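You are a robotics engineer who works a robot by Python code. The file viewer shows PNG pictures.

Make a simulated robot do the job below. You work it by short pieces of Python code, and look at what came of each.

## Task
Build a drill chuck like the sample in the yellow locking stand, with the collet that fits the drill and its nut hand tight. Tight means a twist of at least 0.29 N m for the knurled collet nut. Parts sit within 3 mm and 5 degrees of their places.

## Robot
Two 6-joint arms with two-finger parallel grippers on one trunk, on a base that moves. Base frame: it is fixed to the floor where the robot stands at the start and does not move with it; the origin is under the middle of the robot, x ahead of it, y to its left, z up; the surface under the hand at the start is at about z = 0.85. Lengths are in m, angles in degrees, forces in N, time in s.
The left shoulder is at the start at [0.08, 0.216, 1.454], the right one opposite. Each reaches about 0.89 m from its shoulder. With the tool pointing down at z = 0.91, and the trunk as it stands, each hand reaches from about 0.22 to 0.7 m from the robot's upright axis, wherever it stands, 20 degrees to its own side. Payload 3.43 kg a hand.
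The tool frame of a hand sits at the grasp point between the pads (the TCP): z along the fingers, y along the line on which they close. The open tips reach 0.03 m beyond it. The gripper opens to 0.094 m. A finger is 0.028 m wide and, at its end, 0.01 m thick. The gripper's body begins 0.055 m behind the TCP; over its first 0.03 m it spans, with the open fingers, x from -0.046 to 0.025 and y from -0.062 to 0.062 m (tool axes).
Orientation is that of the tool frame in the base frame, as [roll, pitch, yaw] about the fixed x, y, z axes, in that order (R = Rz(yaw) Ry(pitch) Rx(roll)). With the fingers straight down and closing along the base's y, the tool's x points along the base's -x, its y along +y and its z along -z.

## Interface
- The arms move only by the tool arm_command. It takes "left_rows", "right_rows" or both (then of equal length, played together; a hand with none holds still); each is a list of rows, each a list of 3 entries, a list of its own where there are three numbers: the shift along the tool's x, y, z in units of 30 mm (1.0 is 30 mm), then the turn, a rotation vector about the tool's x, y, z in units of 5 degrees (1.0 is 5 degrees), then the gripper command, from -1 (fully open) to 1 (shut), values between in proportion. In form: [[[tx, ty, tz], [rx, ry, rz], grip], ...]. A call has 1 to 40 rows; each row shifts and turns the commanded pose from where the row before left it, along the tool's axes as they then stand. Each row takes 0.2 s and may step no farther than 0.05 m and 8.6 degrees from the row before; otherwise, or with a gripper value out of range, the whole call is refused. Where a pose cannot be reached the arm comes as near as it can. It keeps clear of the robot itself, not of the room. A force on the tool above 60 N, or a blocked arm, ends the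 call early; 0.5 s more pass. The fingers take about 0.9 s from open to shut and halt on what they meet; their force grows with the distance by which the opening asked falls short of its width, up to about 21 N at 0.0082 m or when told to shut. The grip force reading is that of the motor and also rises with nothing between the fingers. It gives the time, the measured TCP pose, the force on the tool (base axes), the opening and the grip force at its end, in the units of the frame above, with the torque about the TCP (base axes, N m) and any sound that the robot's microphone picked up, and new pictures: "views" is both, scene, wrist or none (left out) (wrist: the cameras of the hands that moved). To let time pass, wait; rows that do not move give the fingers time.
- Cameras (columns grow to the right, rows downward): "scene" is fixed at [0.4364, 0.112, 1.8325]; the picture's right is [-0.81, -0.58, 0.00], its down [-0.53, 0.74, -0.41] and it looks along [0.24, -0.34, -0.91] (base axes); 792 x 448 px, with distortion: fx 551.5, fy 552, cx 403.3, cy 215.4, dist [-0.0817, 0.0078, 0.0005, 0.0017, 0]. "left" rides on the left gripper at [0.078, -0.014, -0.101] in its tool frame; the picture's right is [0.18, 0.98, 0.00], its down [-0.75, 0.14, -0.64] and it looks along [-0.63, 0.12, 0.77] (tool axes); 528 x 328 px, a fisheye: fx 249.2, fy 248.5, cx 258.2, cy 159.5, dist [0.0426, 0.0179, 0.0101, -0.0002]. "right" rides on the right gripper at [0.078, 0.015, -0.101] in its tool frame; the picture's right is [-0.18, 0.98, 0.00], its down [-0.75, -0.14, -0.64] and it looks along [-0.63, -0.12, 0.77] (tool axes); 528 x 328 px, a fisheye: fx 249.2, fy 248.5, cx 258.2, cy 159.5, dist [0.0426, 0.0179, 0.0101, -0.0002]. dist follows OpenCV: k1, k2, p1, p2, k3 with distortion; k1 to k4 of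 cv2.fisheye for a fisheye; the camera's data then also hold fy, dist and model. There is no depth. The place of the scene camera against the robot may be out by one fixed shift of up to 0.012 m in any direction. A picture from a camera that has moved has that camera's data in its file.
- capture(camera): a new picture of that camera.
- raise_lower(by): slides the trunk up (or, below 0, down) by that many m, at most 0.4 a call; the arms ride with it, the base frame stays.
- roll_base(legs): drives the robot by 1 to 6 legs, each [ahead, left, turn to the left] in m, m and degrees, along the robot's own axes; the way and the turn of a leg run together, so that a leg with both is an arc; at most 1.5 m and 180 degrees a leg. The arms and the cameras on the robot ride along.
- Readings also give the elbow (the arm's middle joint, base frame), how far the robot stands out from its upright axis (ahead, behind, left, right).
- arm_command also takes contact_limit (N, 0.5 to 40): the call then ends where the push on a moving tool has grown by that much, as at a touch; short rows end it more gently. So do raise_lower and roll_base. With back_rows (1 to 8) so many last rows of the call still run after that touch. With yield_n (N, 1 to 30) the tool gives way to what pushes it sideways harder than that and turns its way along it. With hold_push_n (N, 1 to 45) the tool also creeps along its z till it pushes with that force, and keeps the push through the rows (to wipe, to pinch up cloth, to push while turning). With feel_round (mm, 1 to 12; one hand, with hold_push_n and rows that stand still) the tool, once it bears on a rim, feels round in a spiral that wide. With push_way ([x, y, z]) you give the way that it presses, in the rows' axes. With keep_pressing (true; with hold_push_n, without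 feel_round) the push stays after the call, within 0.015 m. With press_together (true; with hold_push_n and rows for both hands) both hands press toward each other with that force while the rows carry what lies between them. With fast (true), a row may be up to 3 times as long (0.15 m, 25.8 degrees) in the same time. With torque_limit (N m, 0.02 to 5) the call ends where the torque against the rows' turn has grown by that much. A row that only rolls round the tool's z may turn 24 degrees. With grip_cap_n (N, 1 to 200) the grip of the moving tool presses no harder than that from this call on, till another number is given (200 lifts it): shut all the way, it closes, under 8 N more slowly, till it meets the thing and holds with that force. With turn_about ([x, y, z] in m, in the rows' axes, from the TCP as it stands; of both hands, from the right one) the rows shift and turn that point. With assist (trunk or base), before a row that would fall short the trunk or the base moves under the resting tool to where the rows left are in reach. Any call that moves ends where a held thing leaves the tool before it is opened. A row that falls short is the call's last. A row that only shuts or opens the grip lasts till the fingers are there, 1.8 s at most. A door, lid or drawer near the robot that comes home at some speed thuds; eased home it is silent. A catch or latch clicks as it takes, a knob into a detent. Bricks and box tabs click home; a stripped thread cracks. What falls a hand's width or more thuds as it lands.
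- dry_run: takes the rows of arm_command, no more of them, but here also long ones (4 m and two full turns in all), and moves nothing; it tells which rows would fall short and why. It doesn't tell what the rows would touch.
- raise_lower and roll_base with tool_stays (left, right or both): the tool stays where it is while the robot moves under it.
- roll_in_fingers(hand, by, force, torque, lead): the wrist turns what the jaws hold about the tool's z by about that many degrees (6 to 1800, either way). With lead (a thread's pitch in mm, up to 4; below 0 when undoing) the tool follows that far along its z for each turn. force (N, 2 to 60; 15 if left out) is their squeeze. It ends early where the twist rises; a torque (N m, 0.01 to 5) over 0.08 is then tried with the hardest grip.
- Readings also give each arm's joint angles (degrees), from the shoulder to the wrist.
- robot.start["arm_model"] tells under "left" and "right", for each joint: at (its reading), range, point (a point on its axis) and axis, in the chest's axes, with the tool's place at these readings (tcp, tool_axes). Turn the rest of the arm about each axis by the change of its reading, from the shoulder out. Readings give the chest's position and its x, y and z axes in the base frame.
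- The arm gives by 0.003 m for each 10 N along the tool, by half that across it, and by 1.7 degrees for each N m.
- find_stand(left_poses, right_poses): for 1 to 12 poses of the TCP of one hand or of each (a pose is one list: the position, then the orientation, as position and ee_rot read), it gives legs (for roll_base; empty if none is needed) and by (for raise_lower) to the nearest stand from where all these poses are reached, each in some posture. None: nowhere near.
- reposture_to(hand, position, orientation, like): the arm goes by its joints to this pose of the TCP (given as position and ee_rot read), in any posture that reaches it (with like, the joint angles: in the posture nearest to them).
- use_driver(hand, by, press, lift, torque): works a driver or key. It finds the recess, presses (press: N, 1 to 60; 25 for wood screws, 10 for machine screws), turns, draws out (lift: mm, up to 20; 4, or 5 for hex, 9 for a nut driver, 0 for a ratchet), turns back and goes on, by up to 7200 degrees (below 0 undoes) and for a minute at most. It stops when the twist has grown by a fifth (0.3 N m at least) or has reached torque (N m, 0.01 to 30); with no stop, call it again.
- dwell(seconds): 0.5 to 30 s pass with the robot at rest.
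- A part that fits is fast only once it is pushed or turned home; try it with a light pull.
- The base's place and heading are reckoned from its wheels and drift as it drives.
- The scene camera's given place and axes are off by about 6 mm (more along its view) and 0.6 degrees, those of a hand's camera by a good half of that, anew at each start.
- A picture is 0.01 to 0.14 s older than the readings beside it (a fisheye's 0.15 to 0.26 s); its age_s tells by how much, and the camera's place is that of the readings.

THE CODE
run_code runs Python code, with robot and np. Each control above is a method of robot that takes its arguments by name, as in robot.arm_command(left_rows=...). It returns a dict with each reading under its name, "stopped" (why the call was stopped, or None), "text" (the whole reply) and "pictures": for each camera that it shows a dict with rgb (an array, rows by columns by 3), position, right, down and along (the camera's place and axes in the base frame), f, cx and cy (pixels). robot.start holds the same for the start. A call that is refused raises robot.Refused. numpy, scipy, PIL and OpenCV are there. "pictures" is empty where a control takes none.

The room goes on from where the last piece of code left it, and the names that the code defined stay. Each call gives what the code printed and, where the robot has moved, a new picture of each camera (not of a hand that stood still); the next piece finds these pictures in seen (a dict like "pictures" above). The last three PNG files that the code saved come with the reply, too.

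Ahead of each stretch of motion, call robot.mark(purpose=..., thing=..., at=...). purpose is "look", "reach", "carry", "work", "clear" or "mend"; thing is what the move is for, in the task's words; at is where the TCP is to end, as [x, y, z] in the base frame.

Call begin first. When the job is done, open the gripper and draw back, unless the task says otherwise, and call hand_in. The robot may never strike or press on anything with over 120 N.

Request:
begin()

```text
The code runs in /workdir/runs/start0.
clock: 0.0
left_position: [0.5718, 0.16, 0.9996]
left_ee_rot: [-180.0, 0.0, -180.0]
left_ft_force: [-0.3, 0.5, 0.4]
left_wrist_torque: [0.01, -0.02, -0.01]
left_gripper_width: 0.094
left_gripper_force: 0.0
left_joint angles: [-6.4, 24.0, 0.0, 84.8, 0.0, -108.8, 6.4]
left_elbow: [0.2581, 0.1939, 1.1398]
right_position: [0.4918, -0.2673, 0.9992]
right_ee_rot: [179.9, 0.0, 180.0]
right_ft_force: [0.6, -0.4, 0.7]
right_wrist_torque: [0.04, 0.02, 0.01]
right_gripper_width: 0.0939
right_gripper_force: 0.0
right_joint angles: [7.2, 11.9, 0.0, 102.6, 0.0, -114.5, -7.2]
right_elbow: [0.1898, -0.2322, 1.1079]
trunk travel left (down, up): [-0.785, 0.055]
robot x, y, heading: [0.0011, 0.0003, 0.1]
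stands out: [0.617, 0.332, 0.304, 0.33]
chest position: [0.0003, 0.0002, 1.4533]
chest axes: [[1.0, 0.0, -0.0003], [0.0, 1.0, 0.0], [0.0003, 0.0, 1.0]]
at 0 s; pictures: scene, right, left
```

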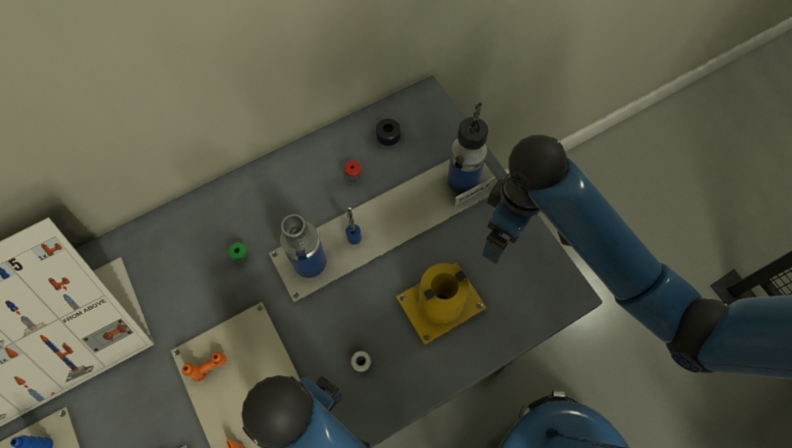

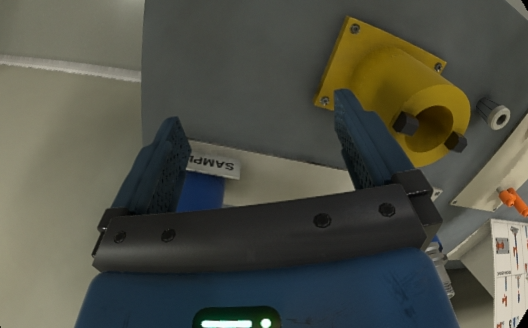

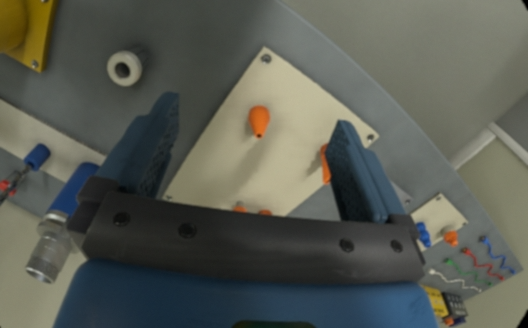

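```python
import cv2, numpy as np
from PIL import Image
S=robot.start
print(S.keys())
print(S['text'])
for k,p in S['pictures'].items():
    print(k,{a:(b if a!='rgb' else b.shape) for a,b in p.items()})
print(S['arm_model'])
def crop(p,box,s,name):
    im=p['rgb'] if isinstance(p,dict) else p
    x0,y0,x1,y1=box
    c=cv2.resize(np.ascontiguousarray(im[y0:y1,x0:x1]),None,fx=s,fy=s,interpolation=cv2.INTER_CUBIC)
    Image.fromarray(c.astype(np.uint8)).save(name)
crop(S['pictures']['scene'],(210,80,530,390),4,'a.png')
crop(S['pictures']['right'],(0,0,528,328),3,'b.png')
crop(S['pictures']['left'],(0,0,528,328),3,'c.png')
```

```text
dict_keys(['stopped', 'text', 'clock', 'left_position', 'left_ee_rot', 'left_ft_force', 'left_wrist_torque', 'left_gripper_width', 'left_gripper_force', 'left_joint angles', 'left_elbow', 'right_position', 'right_ee_rot', 'right_ft_force', 'right_wrist_torque', 'right_gripper_width', 'right_gripper_force', 'right_joint angles', 'right_elbow', 'trunk travel left (down, up)', 'robot x, y, heading', 'stands out', 'chest position', 'chest axes', 'pictures', 'arm_model'])
clock: 0.0
left_position: [0.5718, 0.16, 0.9996]
left_ee_rot: [-180.0, 0.0, -180.0]
left_ft_force: [-0.3, 0.5, 0.4]
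left_wrist_torque: [0.01, -0.02, -0.01]
left_gripper_width: 0.094
left_gripper_force: 0.0
left_joint angles: [-6.4, 24.0, 0.0, 84.8, 0.0, -108.8, 6.4]
left_elbow: [0.2581, 0.1939, 1.1398]
right_position: [0.4918, -0.2673, 0.9992]
right_ee_rot: [179.9, 0.0, 180.0]
right_ft_force: [0.6, -0.4, 0.7]
right_wrist_torque: [0.04, 0.02, 0.01]
right_gripper_width: 0.0939
right_gripper_force: 0.0
right_joint angles: [7.2, 11.9, 0.0, 102.6, 0.0, -114.5, -7.2]
right_elbow: [0.1898, -0.2322, 1.1079]
trunk travel left (down, up): [-0.785, 0.055]
robot x, y, heading: [0.0011, 0.0003, 0.1]
stands out: [0.617, 0.332, 0.304, 0.33]
chest position: [0.0003, 0.0002, 1.4533]
chest axes: [[1.0, 0.0, -0.0003], [0.0, 1.0, 0.0], [0.0003, 0.0, 1.0]]
scene {'position': array([0.4364, 0.112 , 1.8325]), 'right': array([-0.8145, -0.5802,  0.    ]), 'down': array([-0.5281,  0.7413, -0.4141]), 'along': array([ 0.2403, -0.3373, -0.9102]), 'f': 551.5, 'cx': 403.3, 'cy': 215.4, 'fy': 552.0, 'dist': array([-0.0817,  0.0078,  0.0005,  0.0017,  0.    ]), 'model': 'radial', 'age_s': 0.019, 'rgb': (448, 792, 3)}
right {'position': array([ 0.415 , -0.2512,  1.102 ]), 'right': array([ 1.851e-01,  9.827e-01, -4.000e-04]), 'down': array([ 0.7539, -0.1417,  0.6416]), 'along': array([ 0.6304, -0.119 , -0.7671]), 'f': 249.2, 'cx': 258.2, 'cy': 159.5, 'fy': 248.5, 'dist': array([ 0.0426,  0.0179,  0.0101, -0.0002]), 'model': 'fisheye', 'age_s': 0.192, 'rgb': (328, 528, 3)}
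left {'position': array([0.4934, 0.1451, 1.0994]), 'right': array([-1.852e-01,  9.827e-01,  1.000e-04]), 'down': array([0.7532, 0.1419, 0.6422]), 'along': array([ 0.6311,  0.119 , -0.7665]), 'f': 249.2, 'cx': 258.2, 'cy': 159.5, 'fy': 248.5, 'dist': array([ 0.0426,  0.0179,  0.0101, -0.0002]), 'model': 'fisheye', 'age_s': 0.204, 'rgb': (328, 528, 3)}
{'left': {'at': [-6.42, 23.95, 0.0, 84.8, 0.0, -108.76, 6.42], 'range': [[-107.0, 107.0], [-66.0, 124.0], [0.0, 0.0], [2.0, 147.0], [-164.0, 164.0], [-115.0, 115.0], [-172.0, 172.0]], 'point': [[0.0796, 0.2157, 0.1021], [0.0796, 0.2157, 0.0002], [0.1235, 0.2107, -0.0991], [0.2595, 0.1954, -0.3159], [0.367, 0.1833, -0.3183], [0.5702, 0.1605, -0.2488], [0.5702, 0.1605, -0.3188]], 'axis': [[-0.0003, 0.0, 1.0], [-0.1118, -0.9937, 0.0], [0.0, 0.0, 0.0], [-0.1118, -0.9937, 0.0], [-0.9409, 0.1058, -0.3218], [-0.1118, -0.9937, 0.0], [-0.0003, 0.0, 1.0]], 'slides': [False, False, False, False, False, False, False], 'tcp': [0.5702, 0.1605, -0.4538], 'tool_axes': [[-1.0, 0.0, -0.0003], [0.0, 1.0, 0.0], [0.0003, 0.0, -1.0]]}, 'right': {'at': [7.21, 11.89, 0.0, 102.59, 0.0, -114.48, -7.21], 'range': [[-107.0, 107.0], [-66.0, 124.0], [0.0, 0.0], [2.0, 147.0], [-164.0, 164.0], [-115.0, 115.0], [-172.0, 172.0]], 'point': [[0.0796, -0.2156, 0.1021], [0.0796, -0.2156, 0.0002], [0.1019, -0.2184, -0.1062], [0.1897, -0.2295, -0.3468], [0.2967, -0.2431, -0.3383], [0.4917, -0.2677, -0.2488], [0.4917, -0.2677, -0.3188]], 'axis': [[0.0003, 0.0, -1.0], [-0.1255, -0.9921, 0.0], [0.0, 0.0, 0.0], [-0.1255, -0.9921, 0.0], [0.9028, -0.1142, 0.4146], [-0.1256, -0.9921, 0.0001], [0.0003, -0.0001, -1.0]], 'slides': [False, False, False, False, False, False, False], 'tcp': [0.4917, -0.2677, -0.4538], 'tool_axes': [[-1.0, 0.0001, -0.0003], [0.0001, 1.0, -0.0001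], [0.0003, -0.0001, -1.0]]}}
at 0 s; pictures: a.png, b.png, c.png
```

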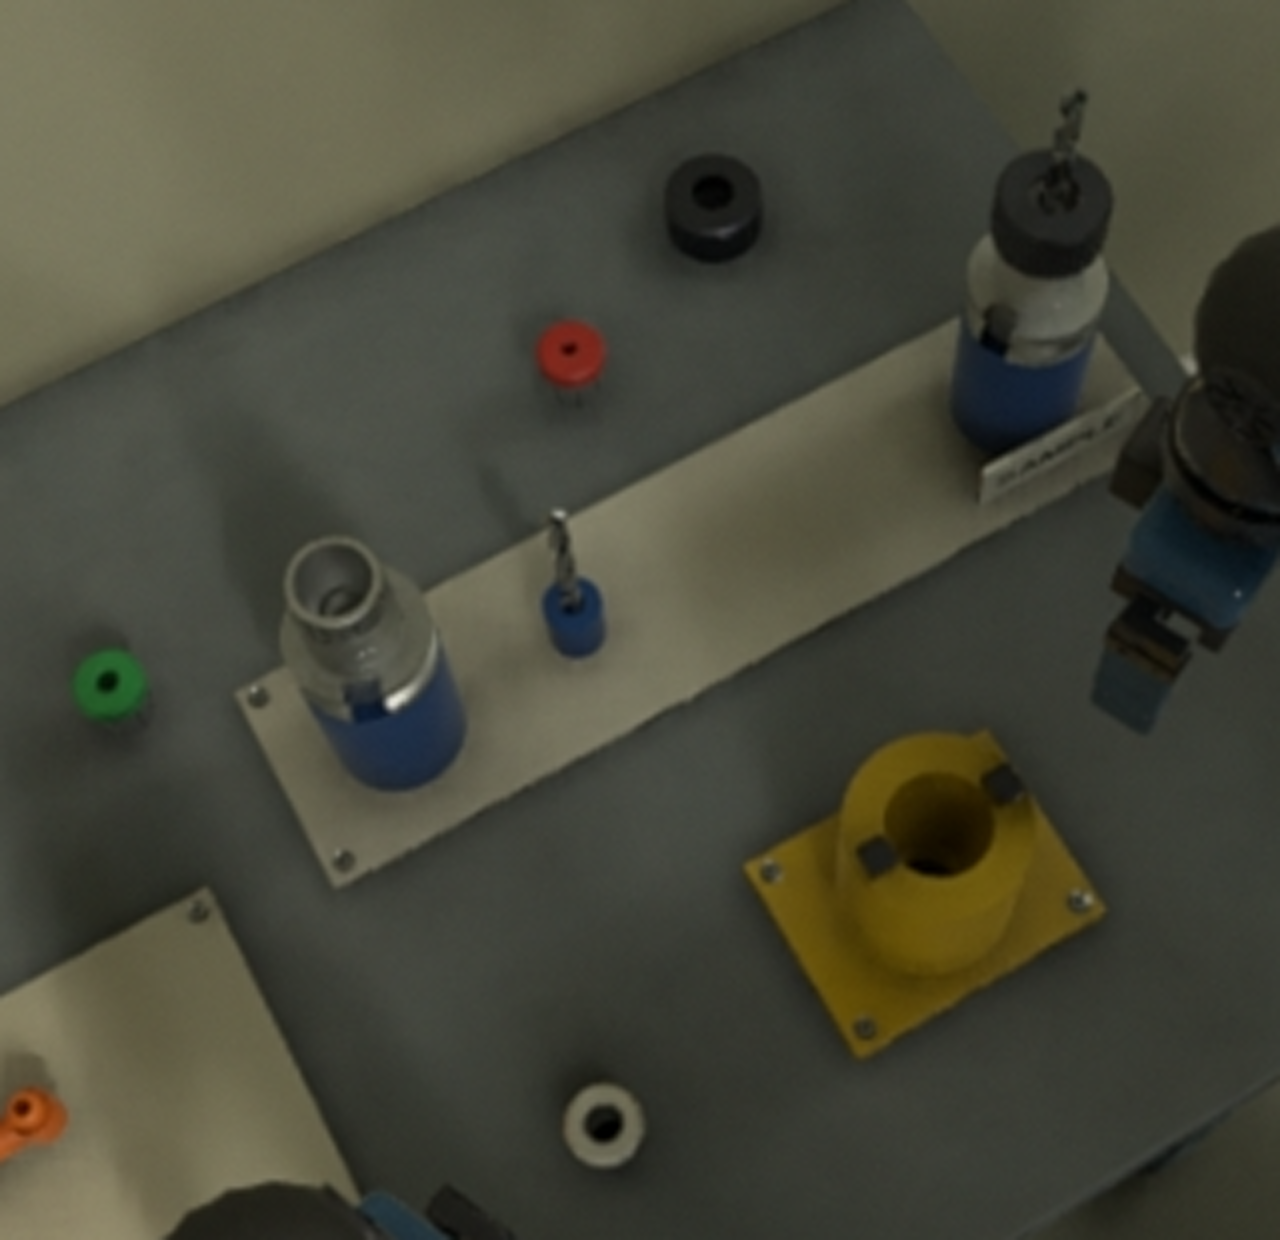

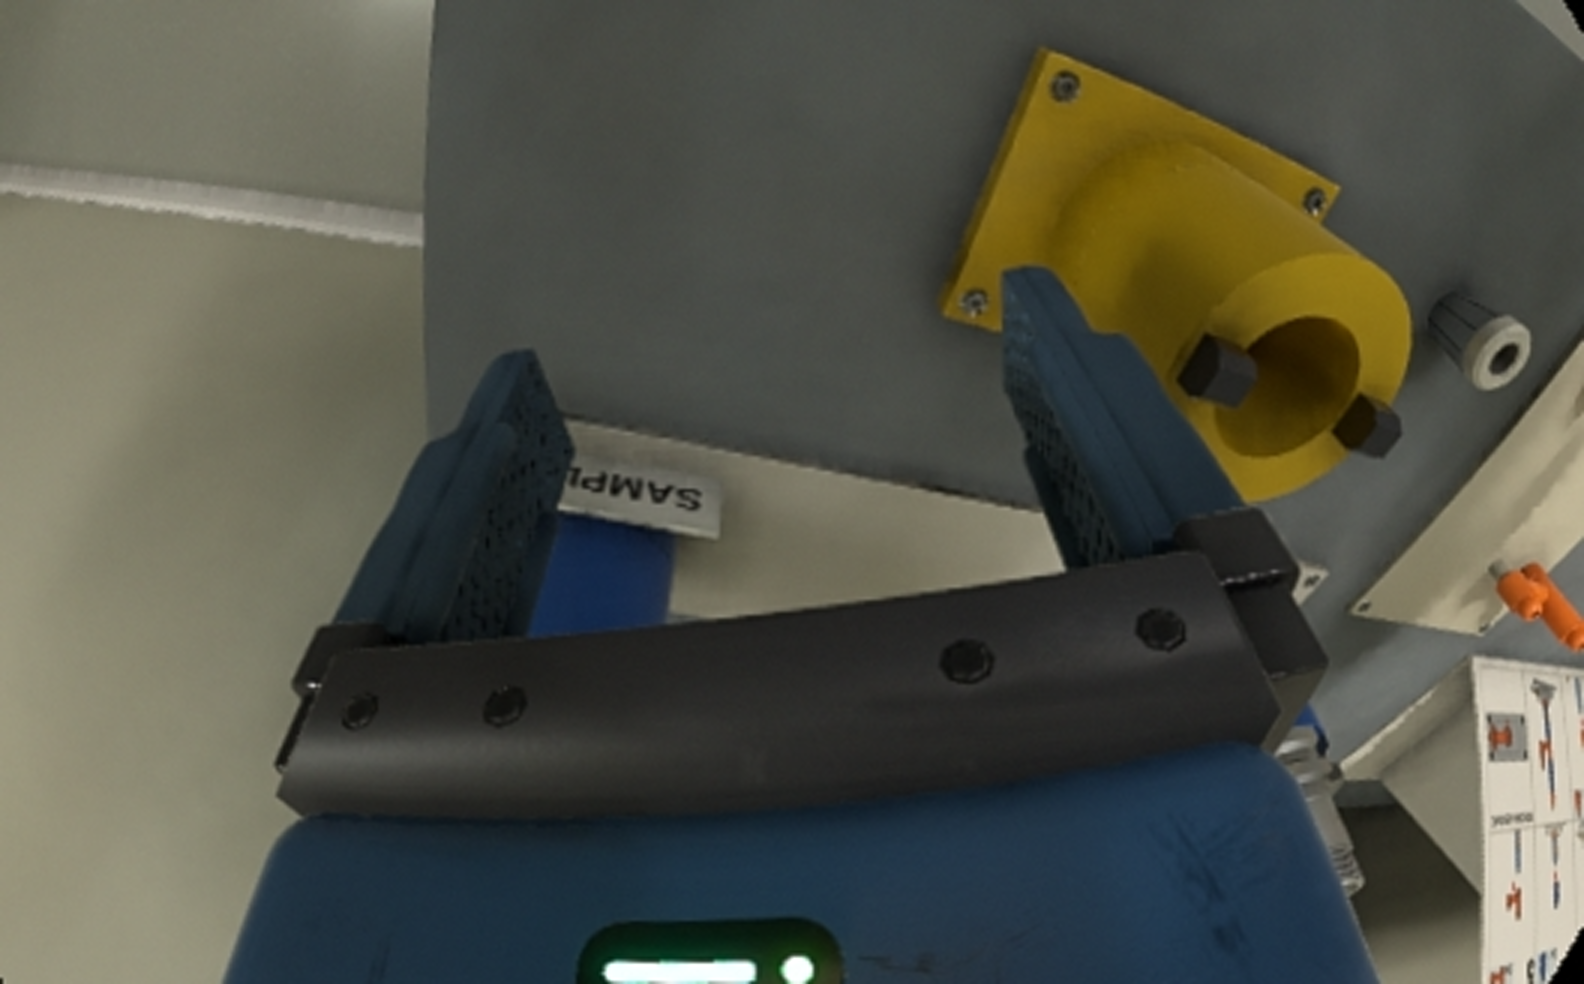

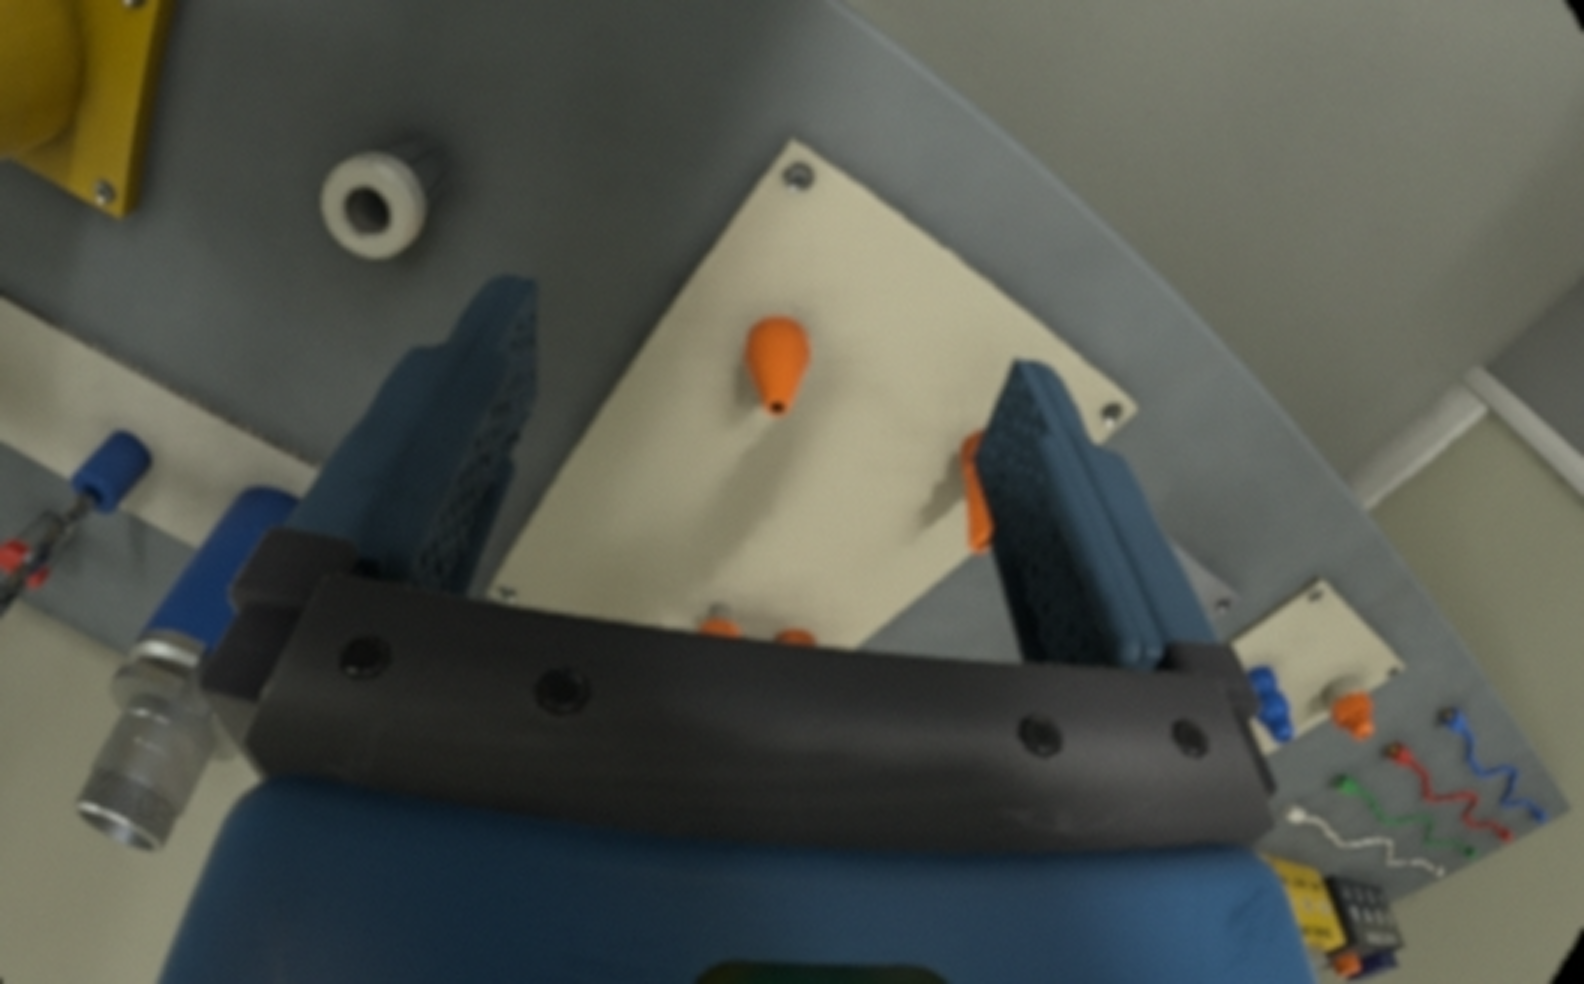

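```python
from scipy.spatial.transform import Rotation as Rot
from scipy.optimize import least_squares
def Kof(p): return np.array([[p['f'],0,p['cx']],[0,p['fy'],p['cy']],[0,0,1.]])
def Rof(p):
    R=np.array([p['right'],p['down'],p['along']],float).T
    u,s,vt=np.linalg.svd(R); return u@vt
def ray(p,uv):
    uv=np.array(uv,float).reshape(-1,1,2)
    if p['model']=='fisheye': n=cv2.fisheye.undistortPoints(uv,Kof(p),np.array(p['dist'],float))
    else: n=cv2.undistortPointsIter(uv,Kof(p),np.array(p['dist'],float),None,None,(3,50,1e-9))
    n=n.reshape(-1,2); d=np.c_[n,np.ones(len(n))]@Rof(p).T
    d/=np.linalg.norm(d,axis=1)[:,None]
    return d if len(d)>1 else d[0]
def proj(p,X):
    X=np.array(X,float).reshape(-1,3); c=(X-p['position'])@Rof(p)
    if p['model']=='fisheye':
        r=np.hypot(c[:,0],c[:,1]); th=np.arctan2(r,c[:,2]); k=p['dist']
        td=th*(1+k[0]*th**2+k[1]*th**4+k[2]*th**6+k[3]*th**8)
        uv=np.c_[p['f']*td*c[:,0]/np.maximum(r,1e-12)+p['cx'],p['fy']*td*c[:,1]/np.maximum(r,1e-12)+p['cy']]
    else:
        uv=cv2.projectPoints(c,np.zeros(3),np.zeros(3),Kof(p),np.array(p['dist'],float))[0].reshape(-1,2)
    return uv if len(uv)>1 else uv[0]
def onz(p,uv,z):
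    d=ray(p,uv); o=np.array(p['position'])
    if d.ndim==1: return o+d*(z-o[2])/d[2]
    return o+d*((z-o[2])/d[:,2])[:,None]
def tri(obs):
    A=np.zeros((3,3));b=np.zeros(3)
    for p,uv in obs:
        d=ray(p,uv);M=np.eye(3)-np.outer(d,d);A+=M;b+=M@p['position']
    X=np.linalg.solve(A,b)
    return X,[np.round(proj(p,X)-uv,1) for p,uv in obs]
def avg(cam,n=6):
    ps=[robot.capture(camera=cam) for i in range(n)]
    ps=[q['pictures'][cam] for q in ps]
    p=dict(ps[-1]); p['rgb']=np.mean([q['rgb'].astype(np.float32) for q in ps],0)
    return p
def crop(p,box,s,name,gam=1.0,gain=1.0,pts=None,lines=None,grid=10,ret=False):
    im=p['rgb'] if isinstance(p,dict) else p
    x0,y0,x1,y1=[int(v) for v in box]
    x0=max(x0,0);y0=max(y0,0);x1=min(x1,im.shape[1]);y1=min(y1,im.shape[0])
    c=cv2.resize(np.ascontiguousarray(im[y0:y1,x0:x1]).astype(np.float32),None,fx=s,fy=s,interpolation=cv2.INTER_CUBIC)
    c=(255*np.clip(c*gain/255,0,1)**gam).astype(np.uint8).copy()
    f=lambda q:(int(round((q[0]-x0+.5)*s-.5)),int(round((q[1]-y0+.5)*s-.5)))
    if grid:
        for x in range((x0//grid+1)*grid,x1,grid):
            a=f((x,y0))[0]; cv2.line(c,(a,0),(a,8),(255,255,0),1); cv2.putText(c,str(x),(a-12,20),0,0.4,(255,255,0),1)
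        for y in range((y0//grid+1)*grid,y1,grid):
            a=f((x0,y))[1]; cv2.line(c,(0,a),(8,a),(255,255,0),1); cv2.putText(c,str(y),(10,a+4),0,0.4,(255,255,0),1)
    if pts is not None:
        for q in np.array(pts).reshape(-1,2): cv2.circle(c,f(q),1,(255,0,255),-1)
    if lines is not None:
        for L in lines: cv2.polylines(c,[np.array([f(q) for q in L])],False,(0,255,255),1)
    if ret: return c
    Image.fromarray(c).save(name)
np.set_printoptions(precision=4,suppress=True)
r=robot.capture(camera='scene'); print(r['text'])
sc0=avg('scene',8); R0=avg('right',4); L0=avg('left',4)
crop(sc0,(220,195,380,305),9,'a.png',gain=1.5)
crop(sc0,(330,90,500,210),9,'b.png',gain=1.7)
crop(sc0,(340,250,500,380),9,'c.png',gain=1.7)
print(robot.capture(camera='scene')['text'])
```

```text
taken
taken
at 0 s; pictures: a.png, b.png, c.png
```

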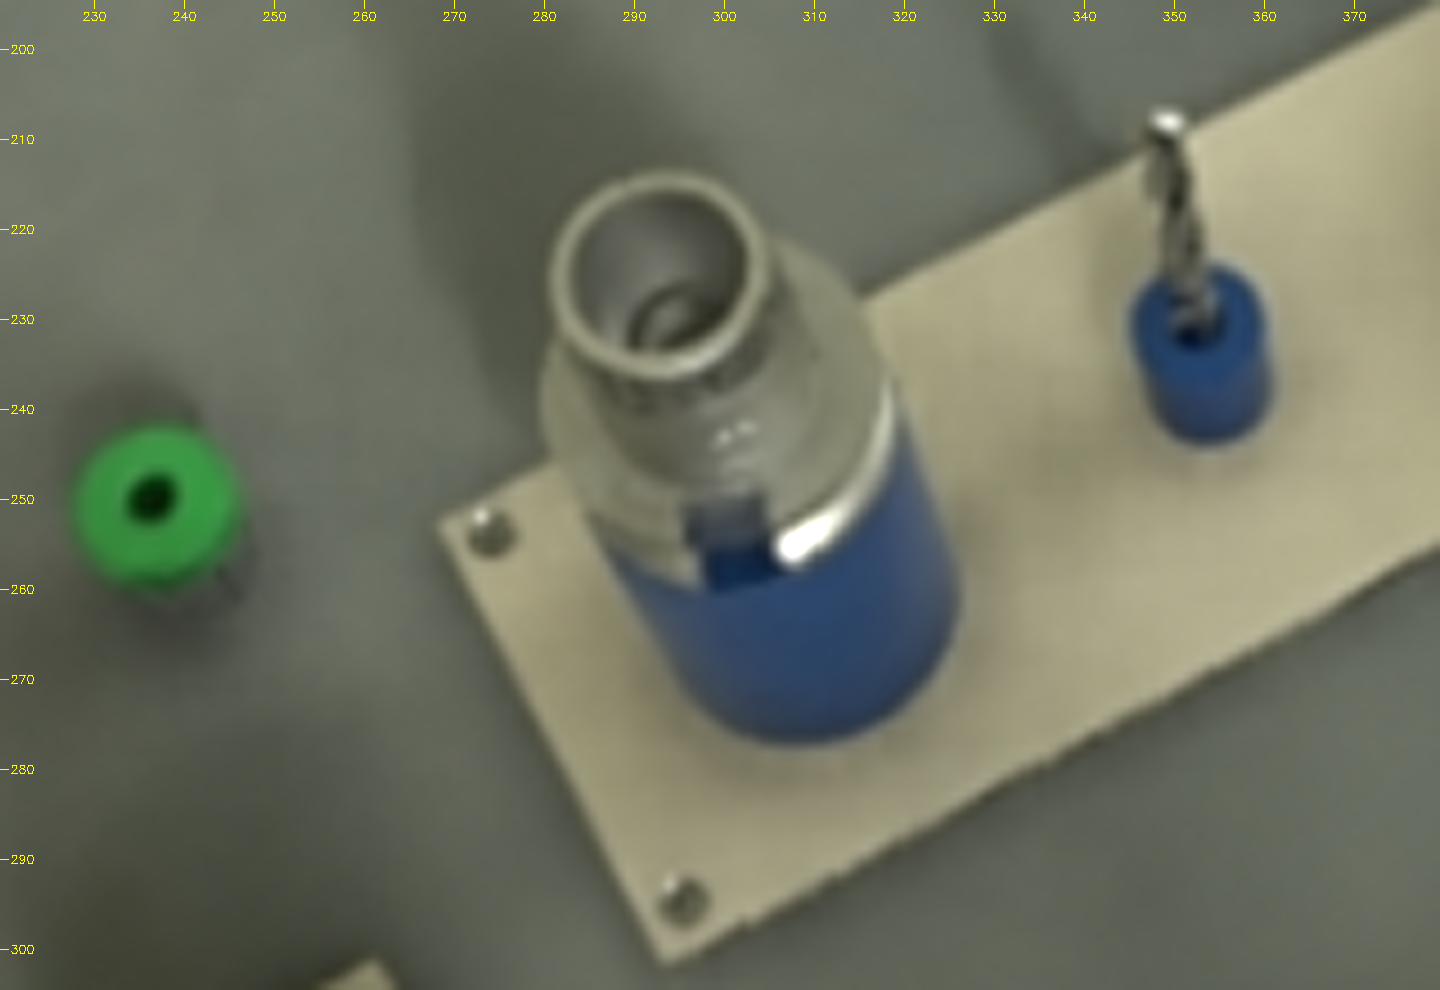

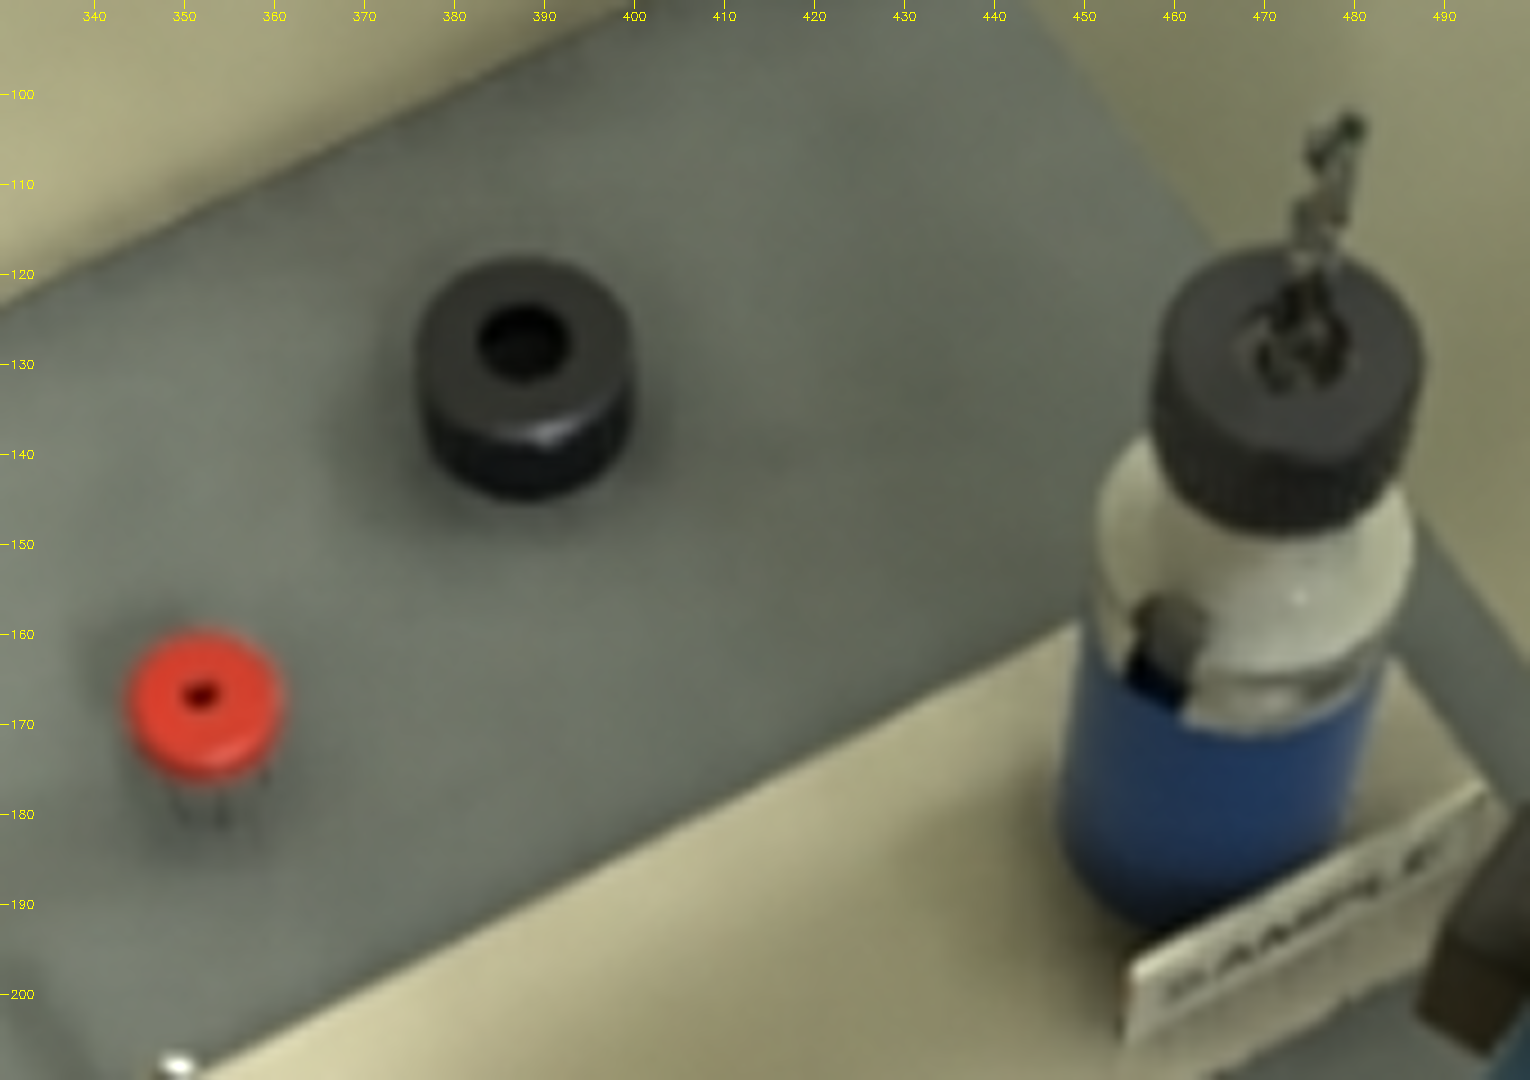

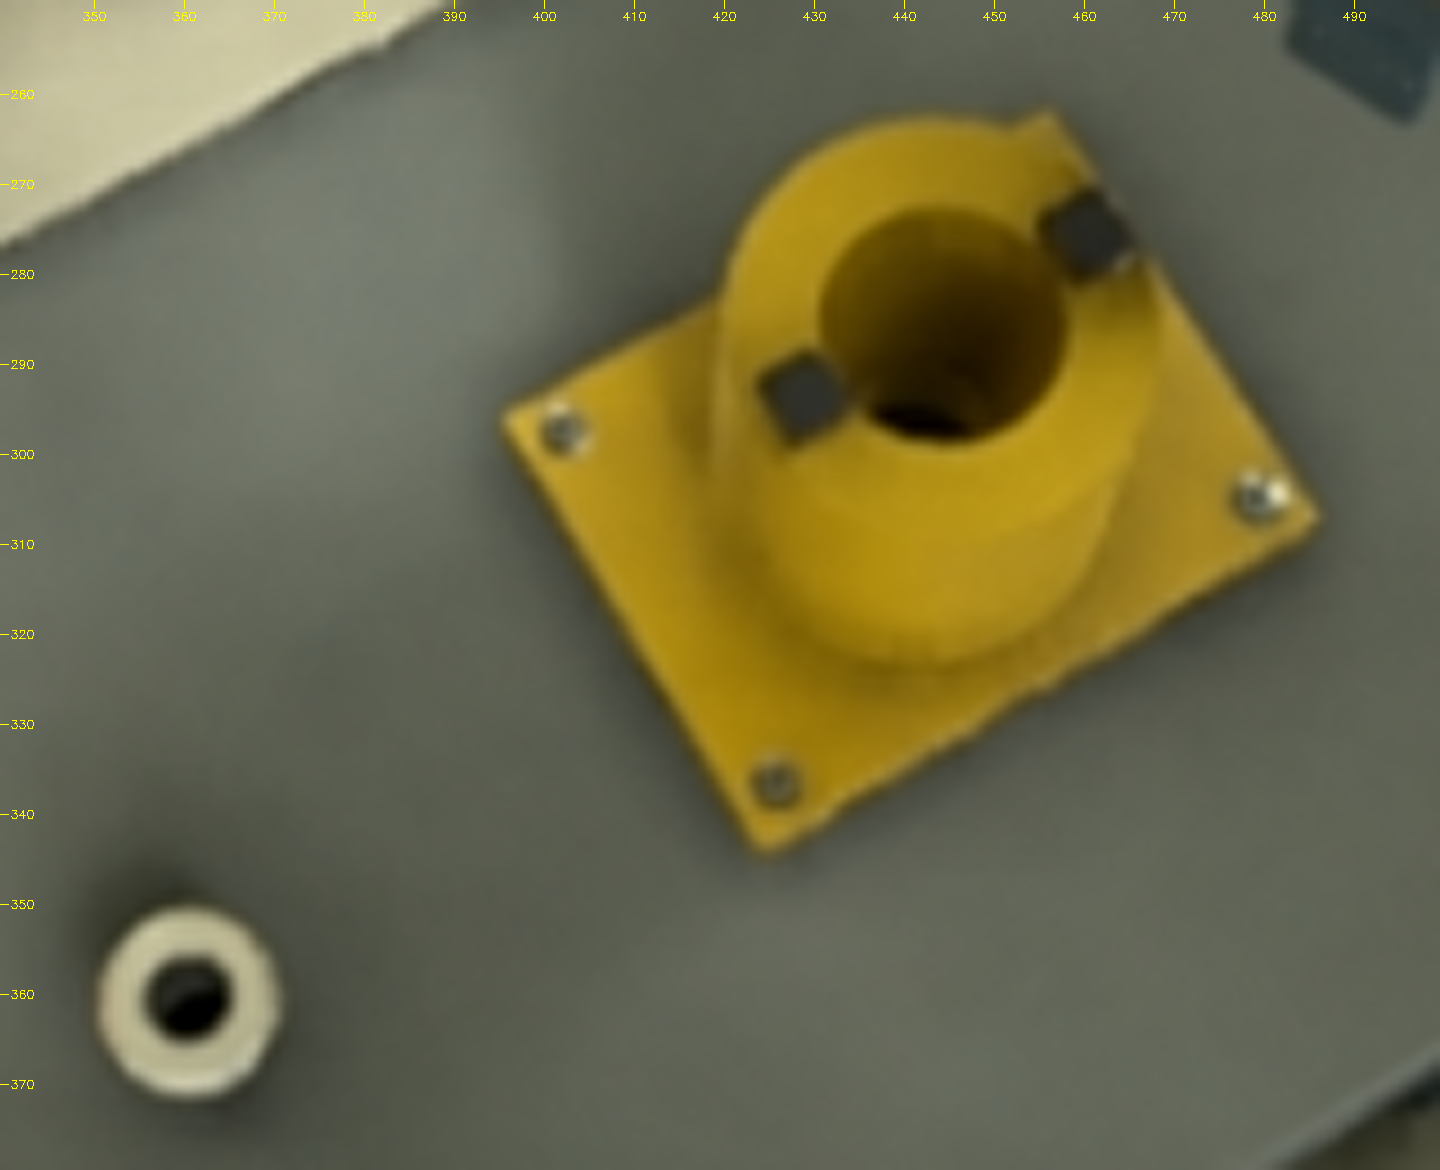

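```python
crop(R0,(305,5,528,215),7,'a.png',gain=1.5)
crop(L0,(0,0,160,100),9,'b.png',gain=1.5)
crop(L0,(0,130,130,300),8,'c.png',gain=1.5)
```

```text
at 0 s; pictures: a.png, b.png, c.png
```

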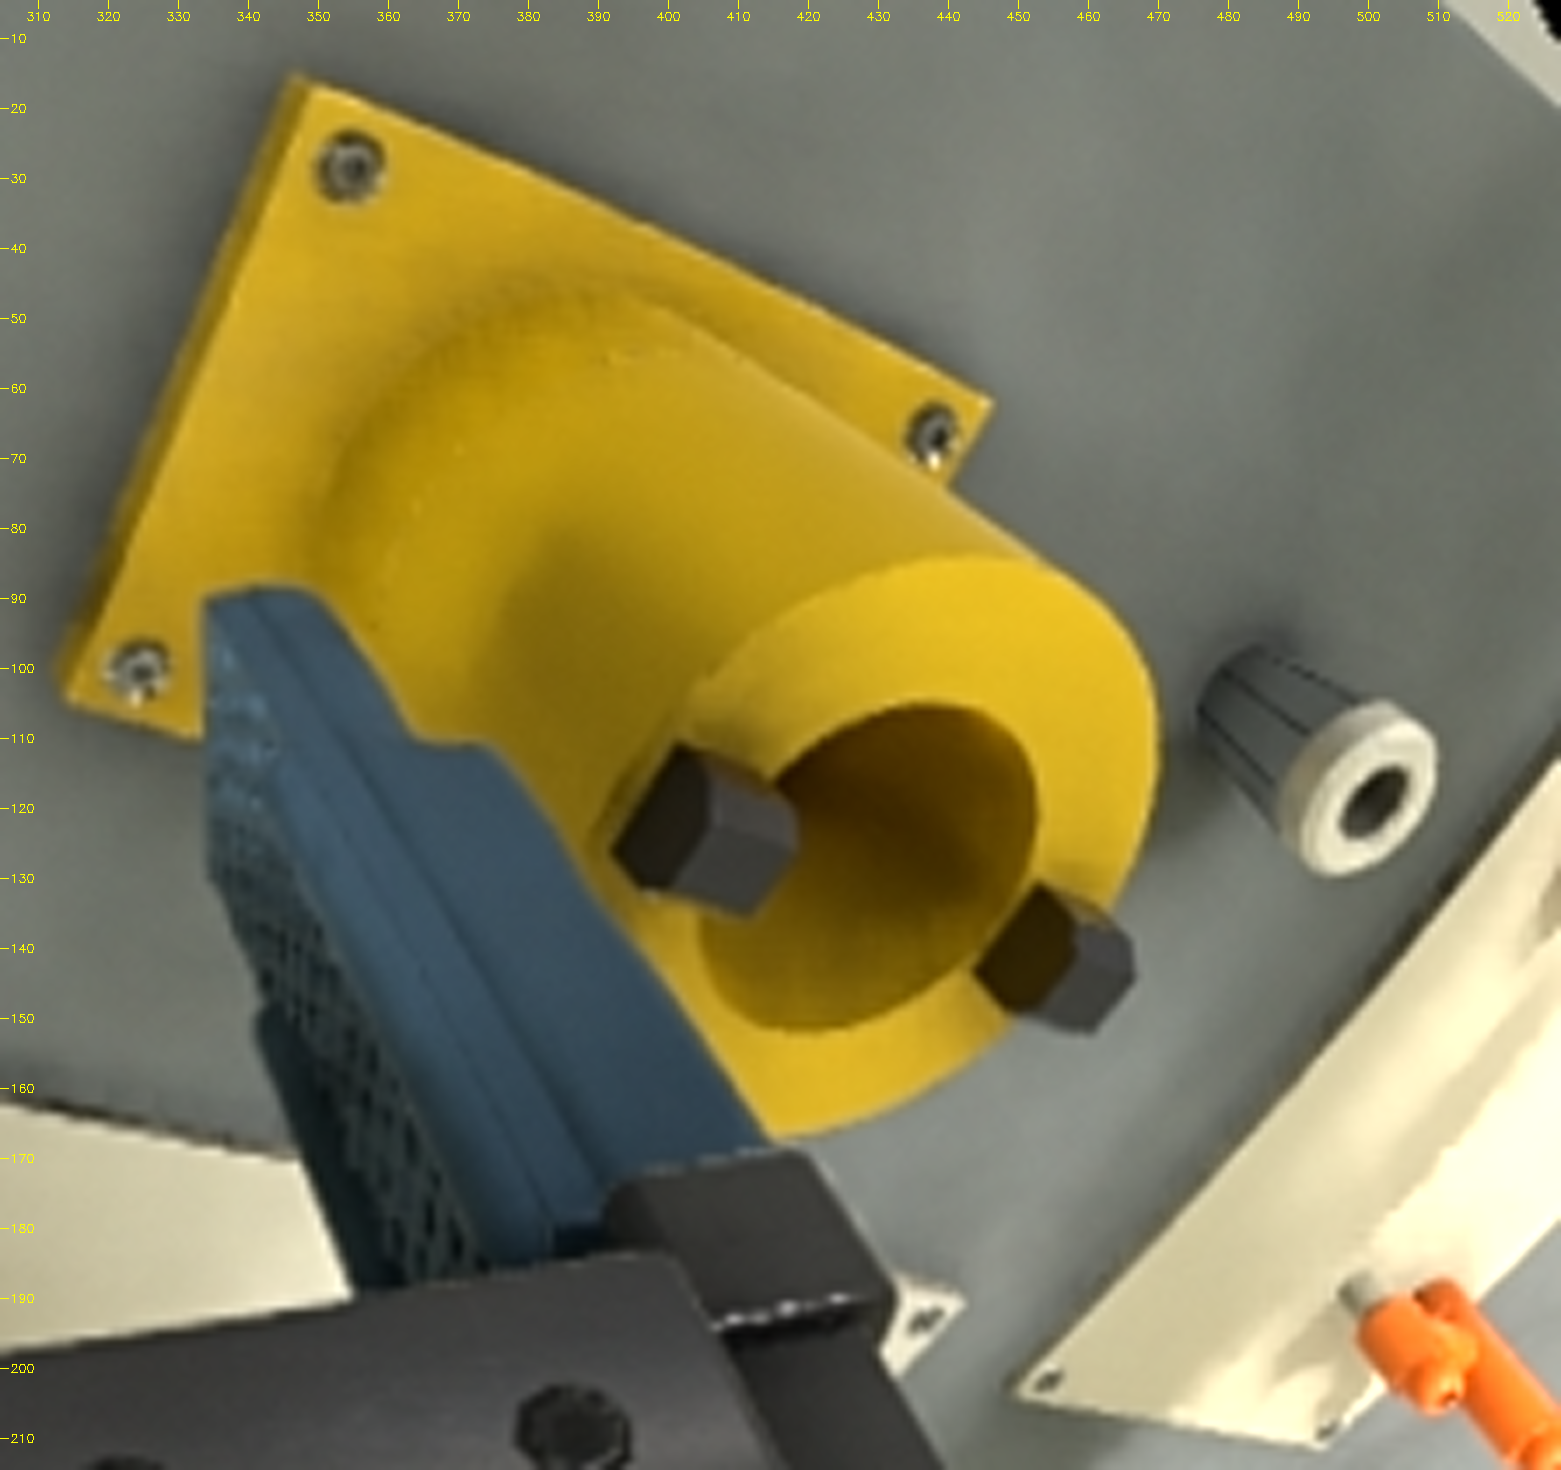

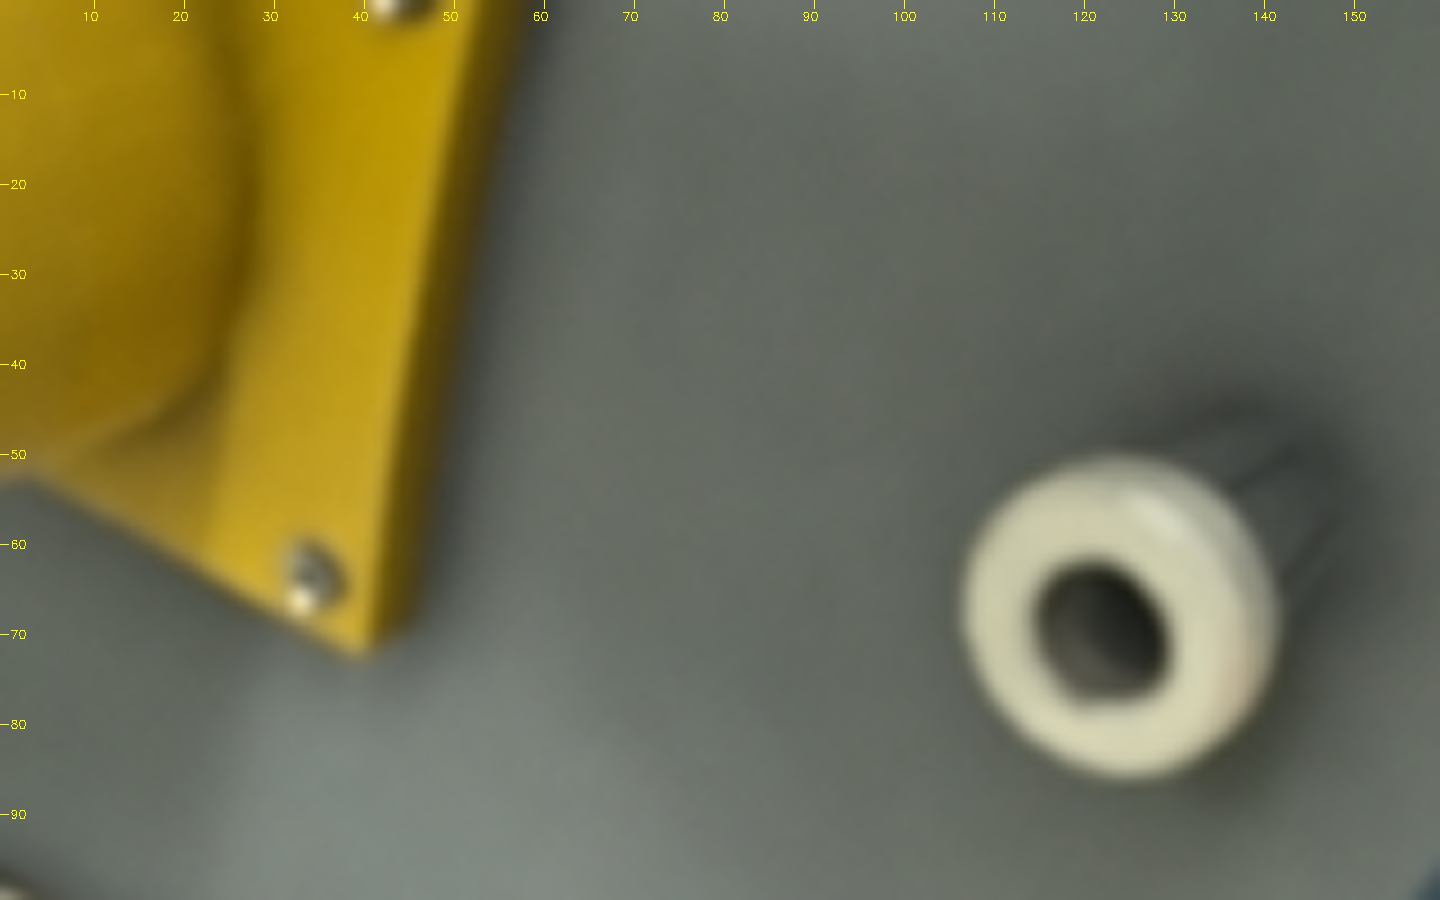

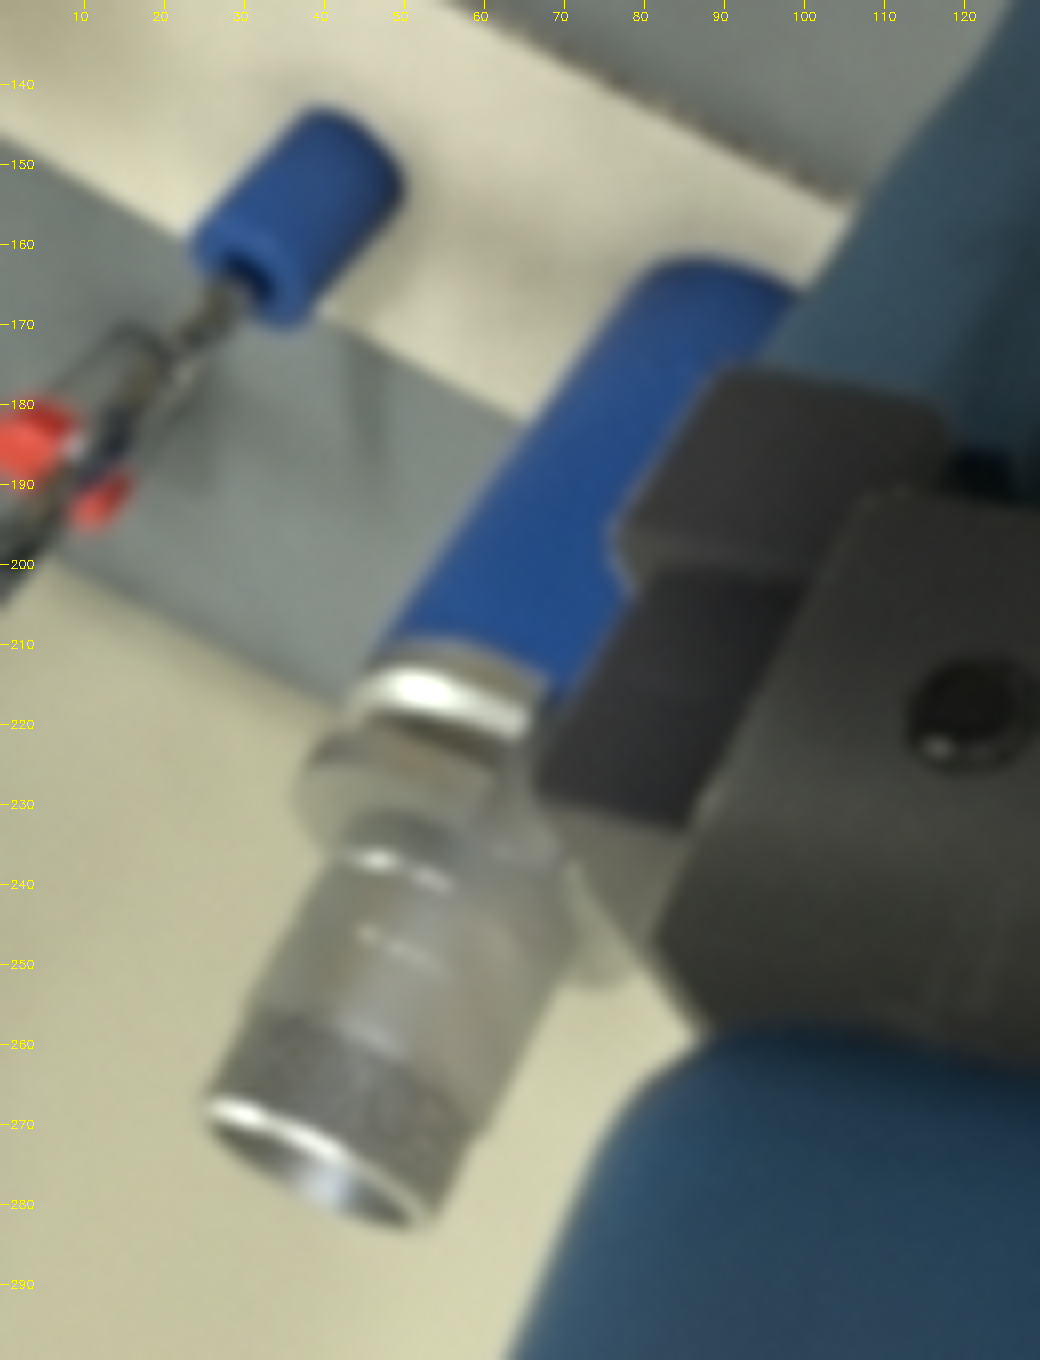

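```python
P={'A':[(sc0,(402.2,297.3)),(L0,(34.5,63.6))],
'B':[(sc0,(425.7,336.3)),(R0,(437.9,66.8))],
'C':[(sc0,(479.3,304.6)),(R0,(354.6,28.4))],
'white':[(sc0,(360.4,360.4)),(R0,(500.6,119.0)),(L0,(122.0,69.6))],
'stand':[(sc0,(444.3,285.6)),(R0,(429.3,128.6))],
'holder':[(sc0,(292.8,225.0)),(L0,(39.3,275.3))],
'dcup':[(sc0,(352.6,230.6)),(L0,(31.3,163.6))],
'ps1':[(sc0,(295.4,294.5)),(R0,(436.6,193.2))],
'ps2':[(sc0,(259.3,307.4)),(R0,(454.3,201.8)),(L0,(168.4,197.8))],
}
for k,o in P.items(): print(k,*tri(o))
for n,uv,z in [('green',(236.4,249.9),.88),('red',(351.8,166.6),.88),('nut',(387.7,127.6),.872),('sample',(473,128.5),1.0),('drilltip',(349.2,208),.95)]:
    print(n,onz(sc0,uv,z))
crop(sc0,(160,290,320,448),7,'a.png',gain=1.4)
crop(L0,(150,30,400,225),6,'b.png',gain=1.2)
crop(R0,(90,100,280,240),7,'c.png',gain=1.5)
```

```text
A [ 0.6003 -0.1173  0.8482] [array([0.9, 0.3]), array([0.5, 1.3])]
B [ 0.5181 -0.0757  0.8723] [array([2. , 2.8]), array([-1.8,  5.2])]
C [ 0.4712 -0.1758  0.88  ] [array([2.4, 2.9]), array([-1.3,  7.1])]
white [0.5835 0.0292 0.8901] [array([0.3, 4.6]), array([-2.8,  2.6]), array([-3.6,  1.3])]
stand [ 0.5315 -0.1422  0.9622] [array([1.8, 4.3]), array([-4.6,  8.6])]
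holder [ 0.7864 -0.0706  1.0214] [array([-0.8,  0.2]), array([-0.9, -0.5])]
dcup [ 0.7476 -0.1607  0.8786] [array([-0., -0.]), array([-0., -0.])]
ps1 [ 0.757  -0.0003  0.8571] [array([0.7, 3.8]), array([-2.3,  3.2])]
ps2 [0.7976 0.0583 0.8546] [array([-0.4,  3.9]), array([-1.9,  2. ]), array([-1.4, -0. ])]
green [ 0.9001 -0.0033  0.88  ]
red [ 0.8325 -0.2682  0.88  ]
nut [ 0.8319 -0.3875  0.872 ]
sample [ 0.6537 -0.4082  1.    ]
drilltip [ 0.7558 -0.1712  0.95  ]
at 0 s; pictures: a.png, b.png, c.png
```

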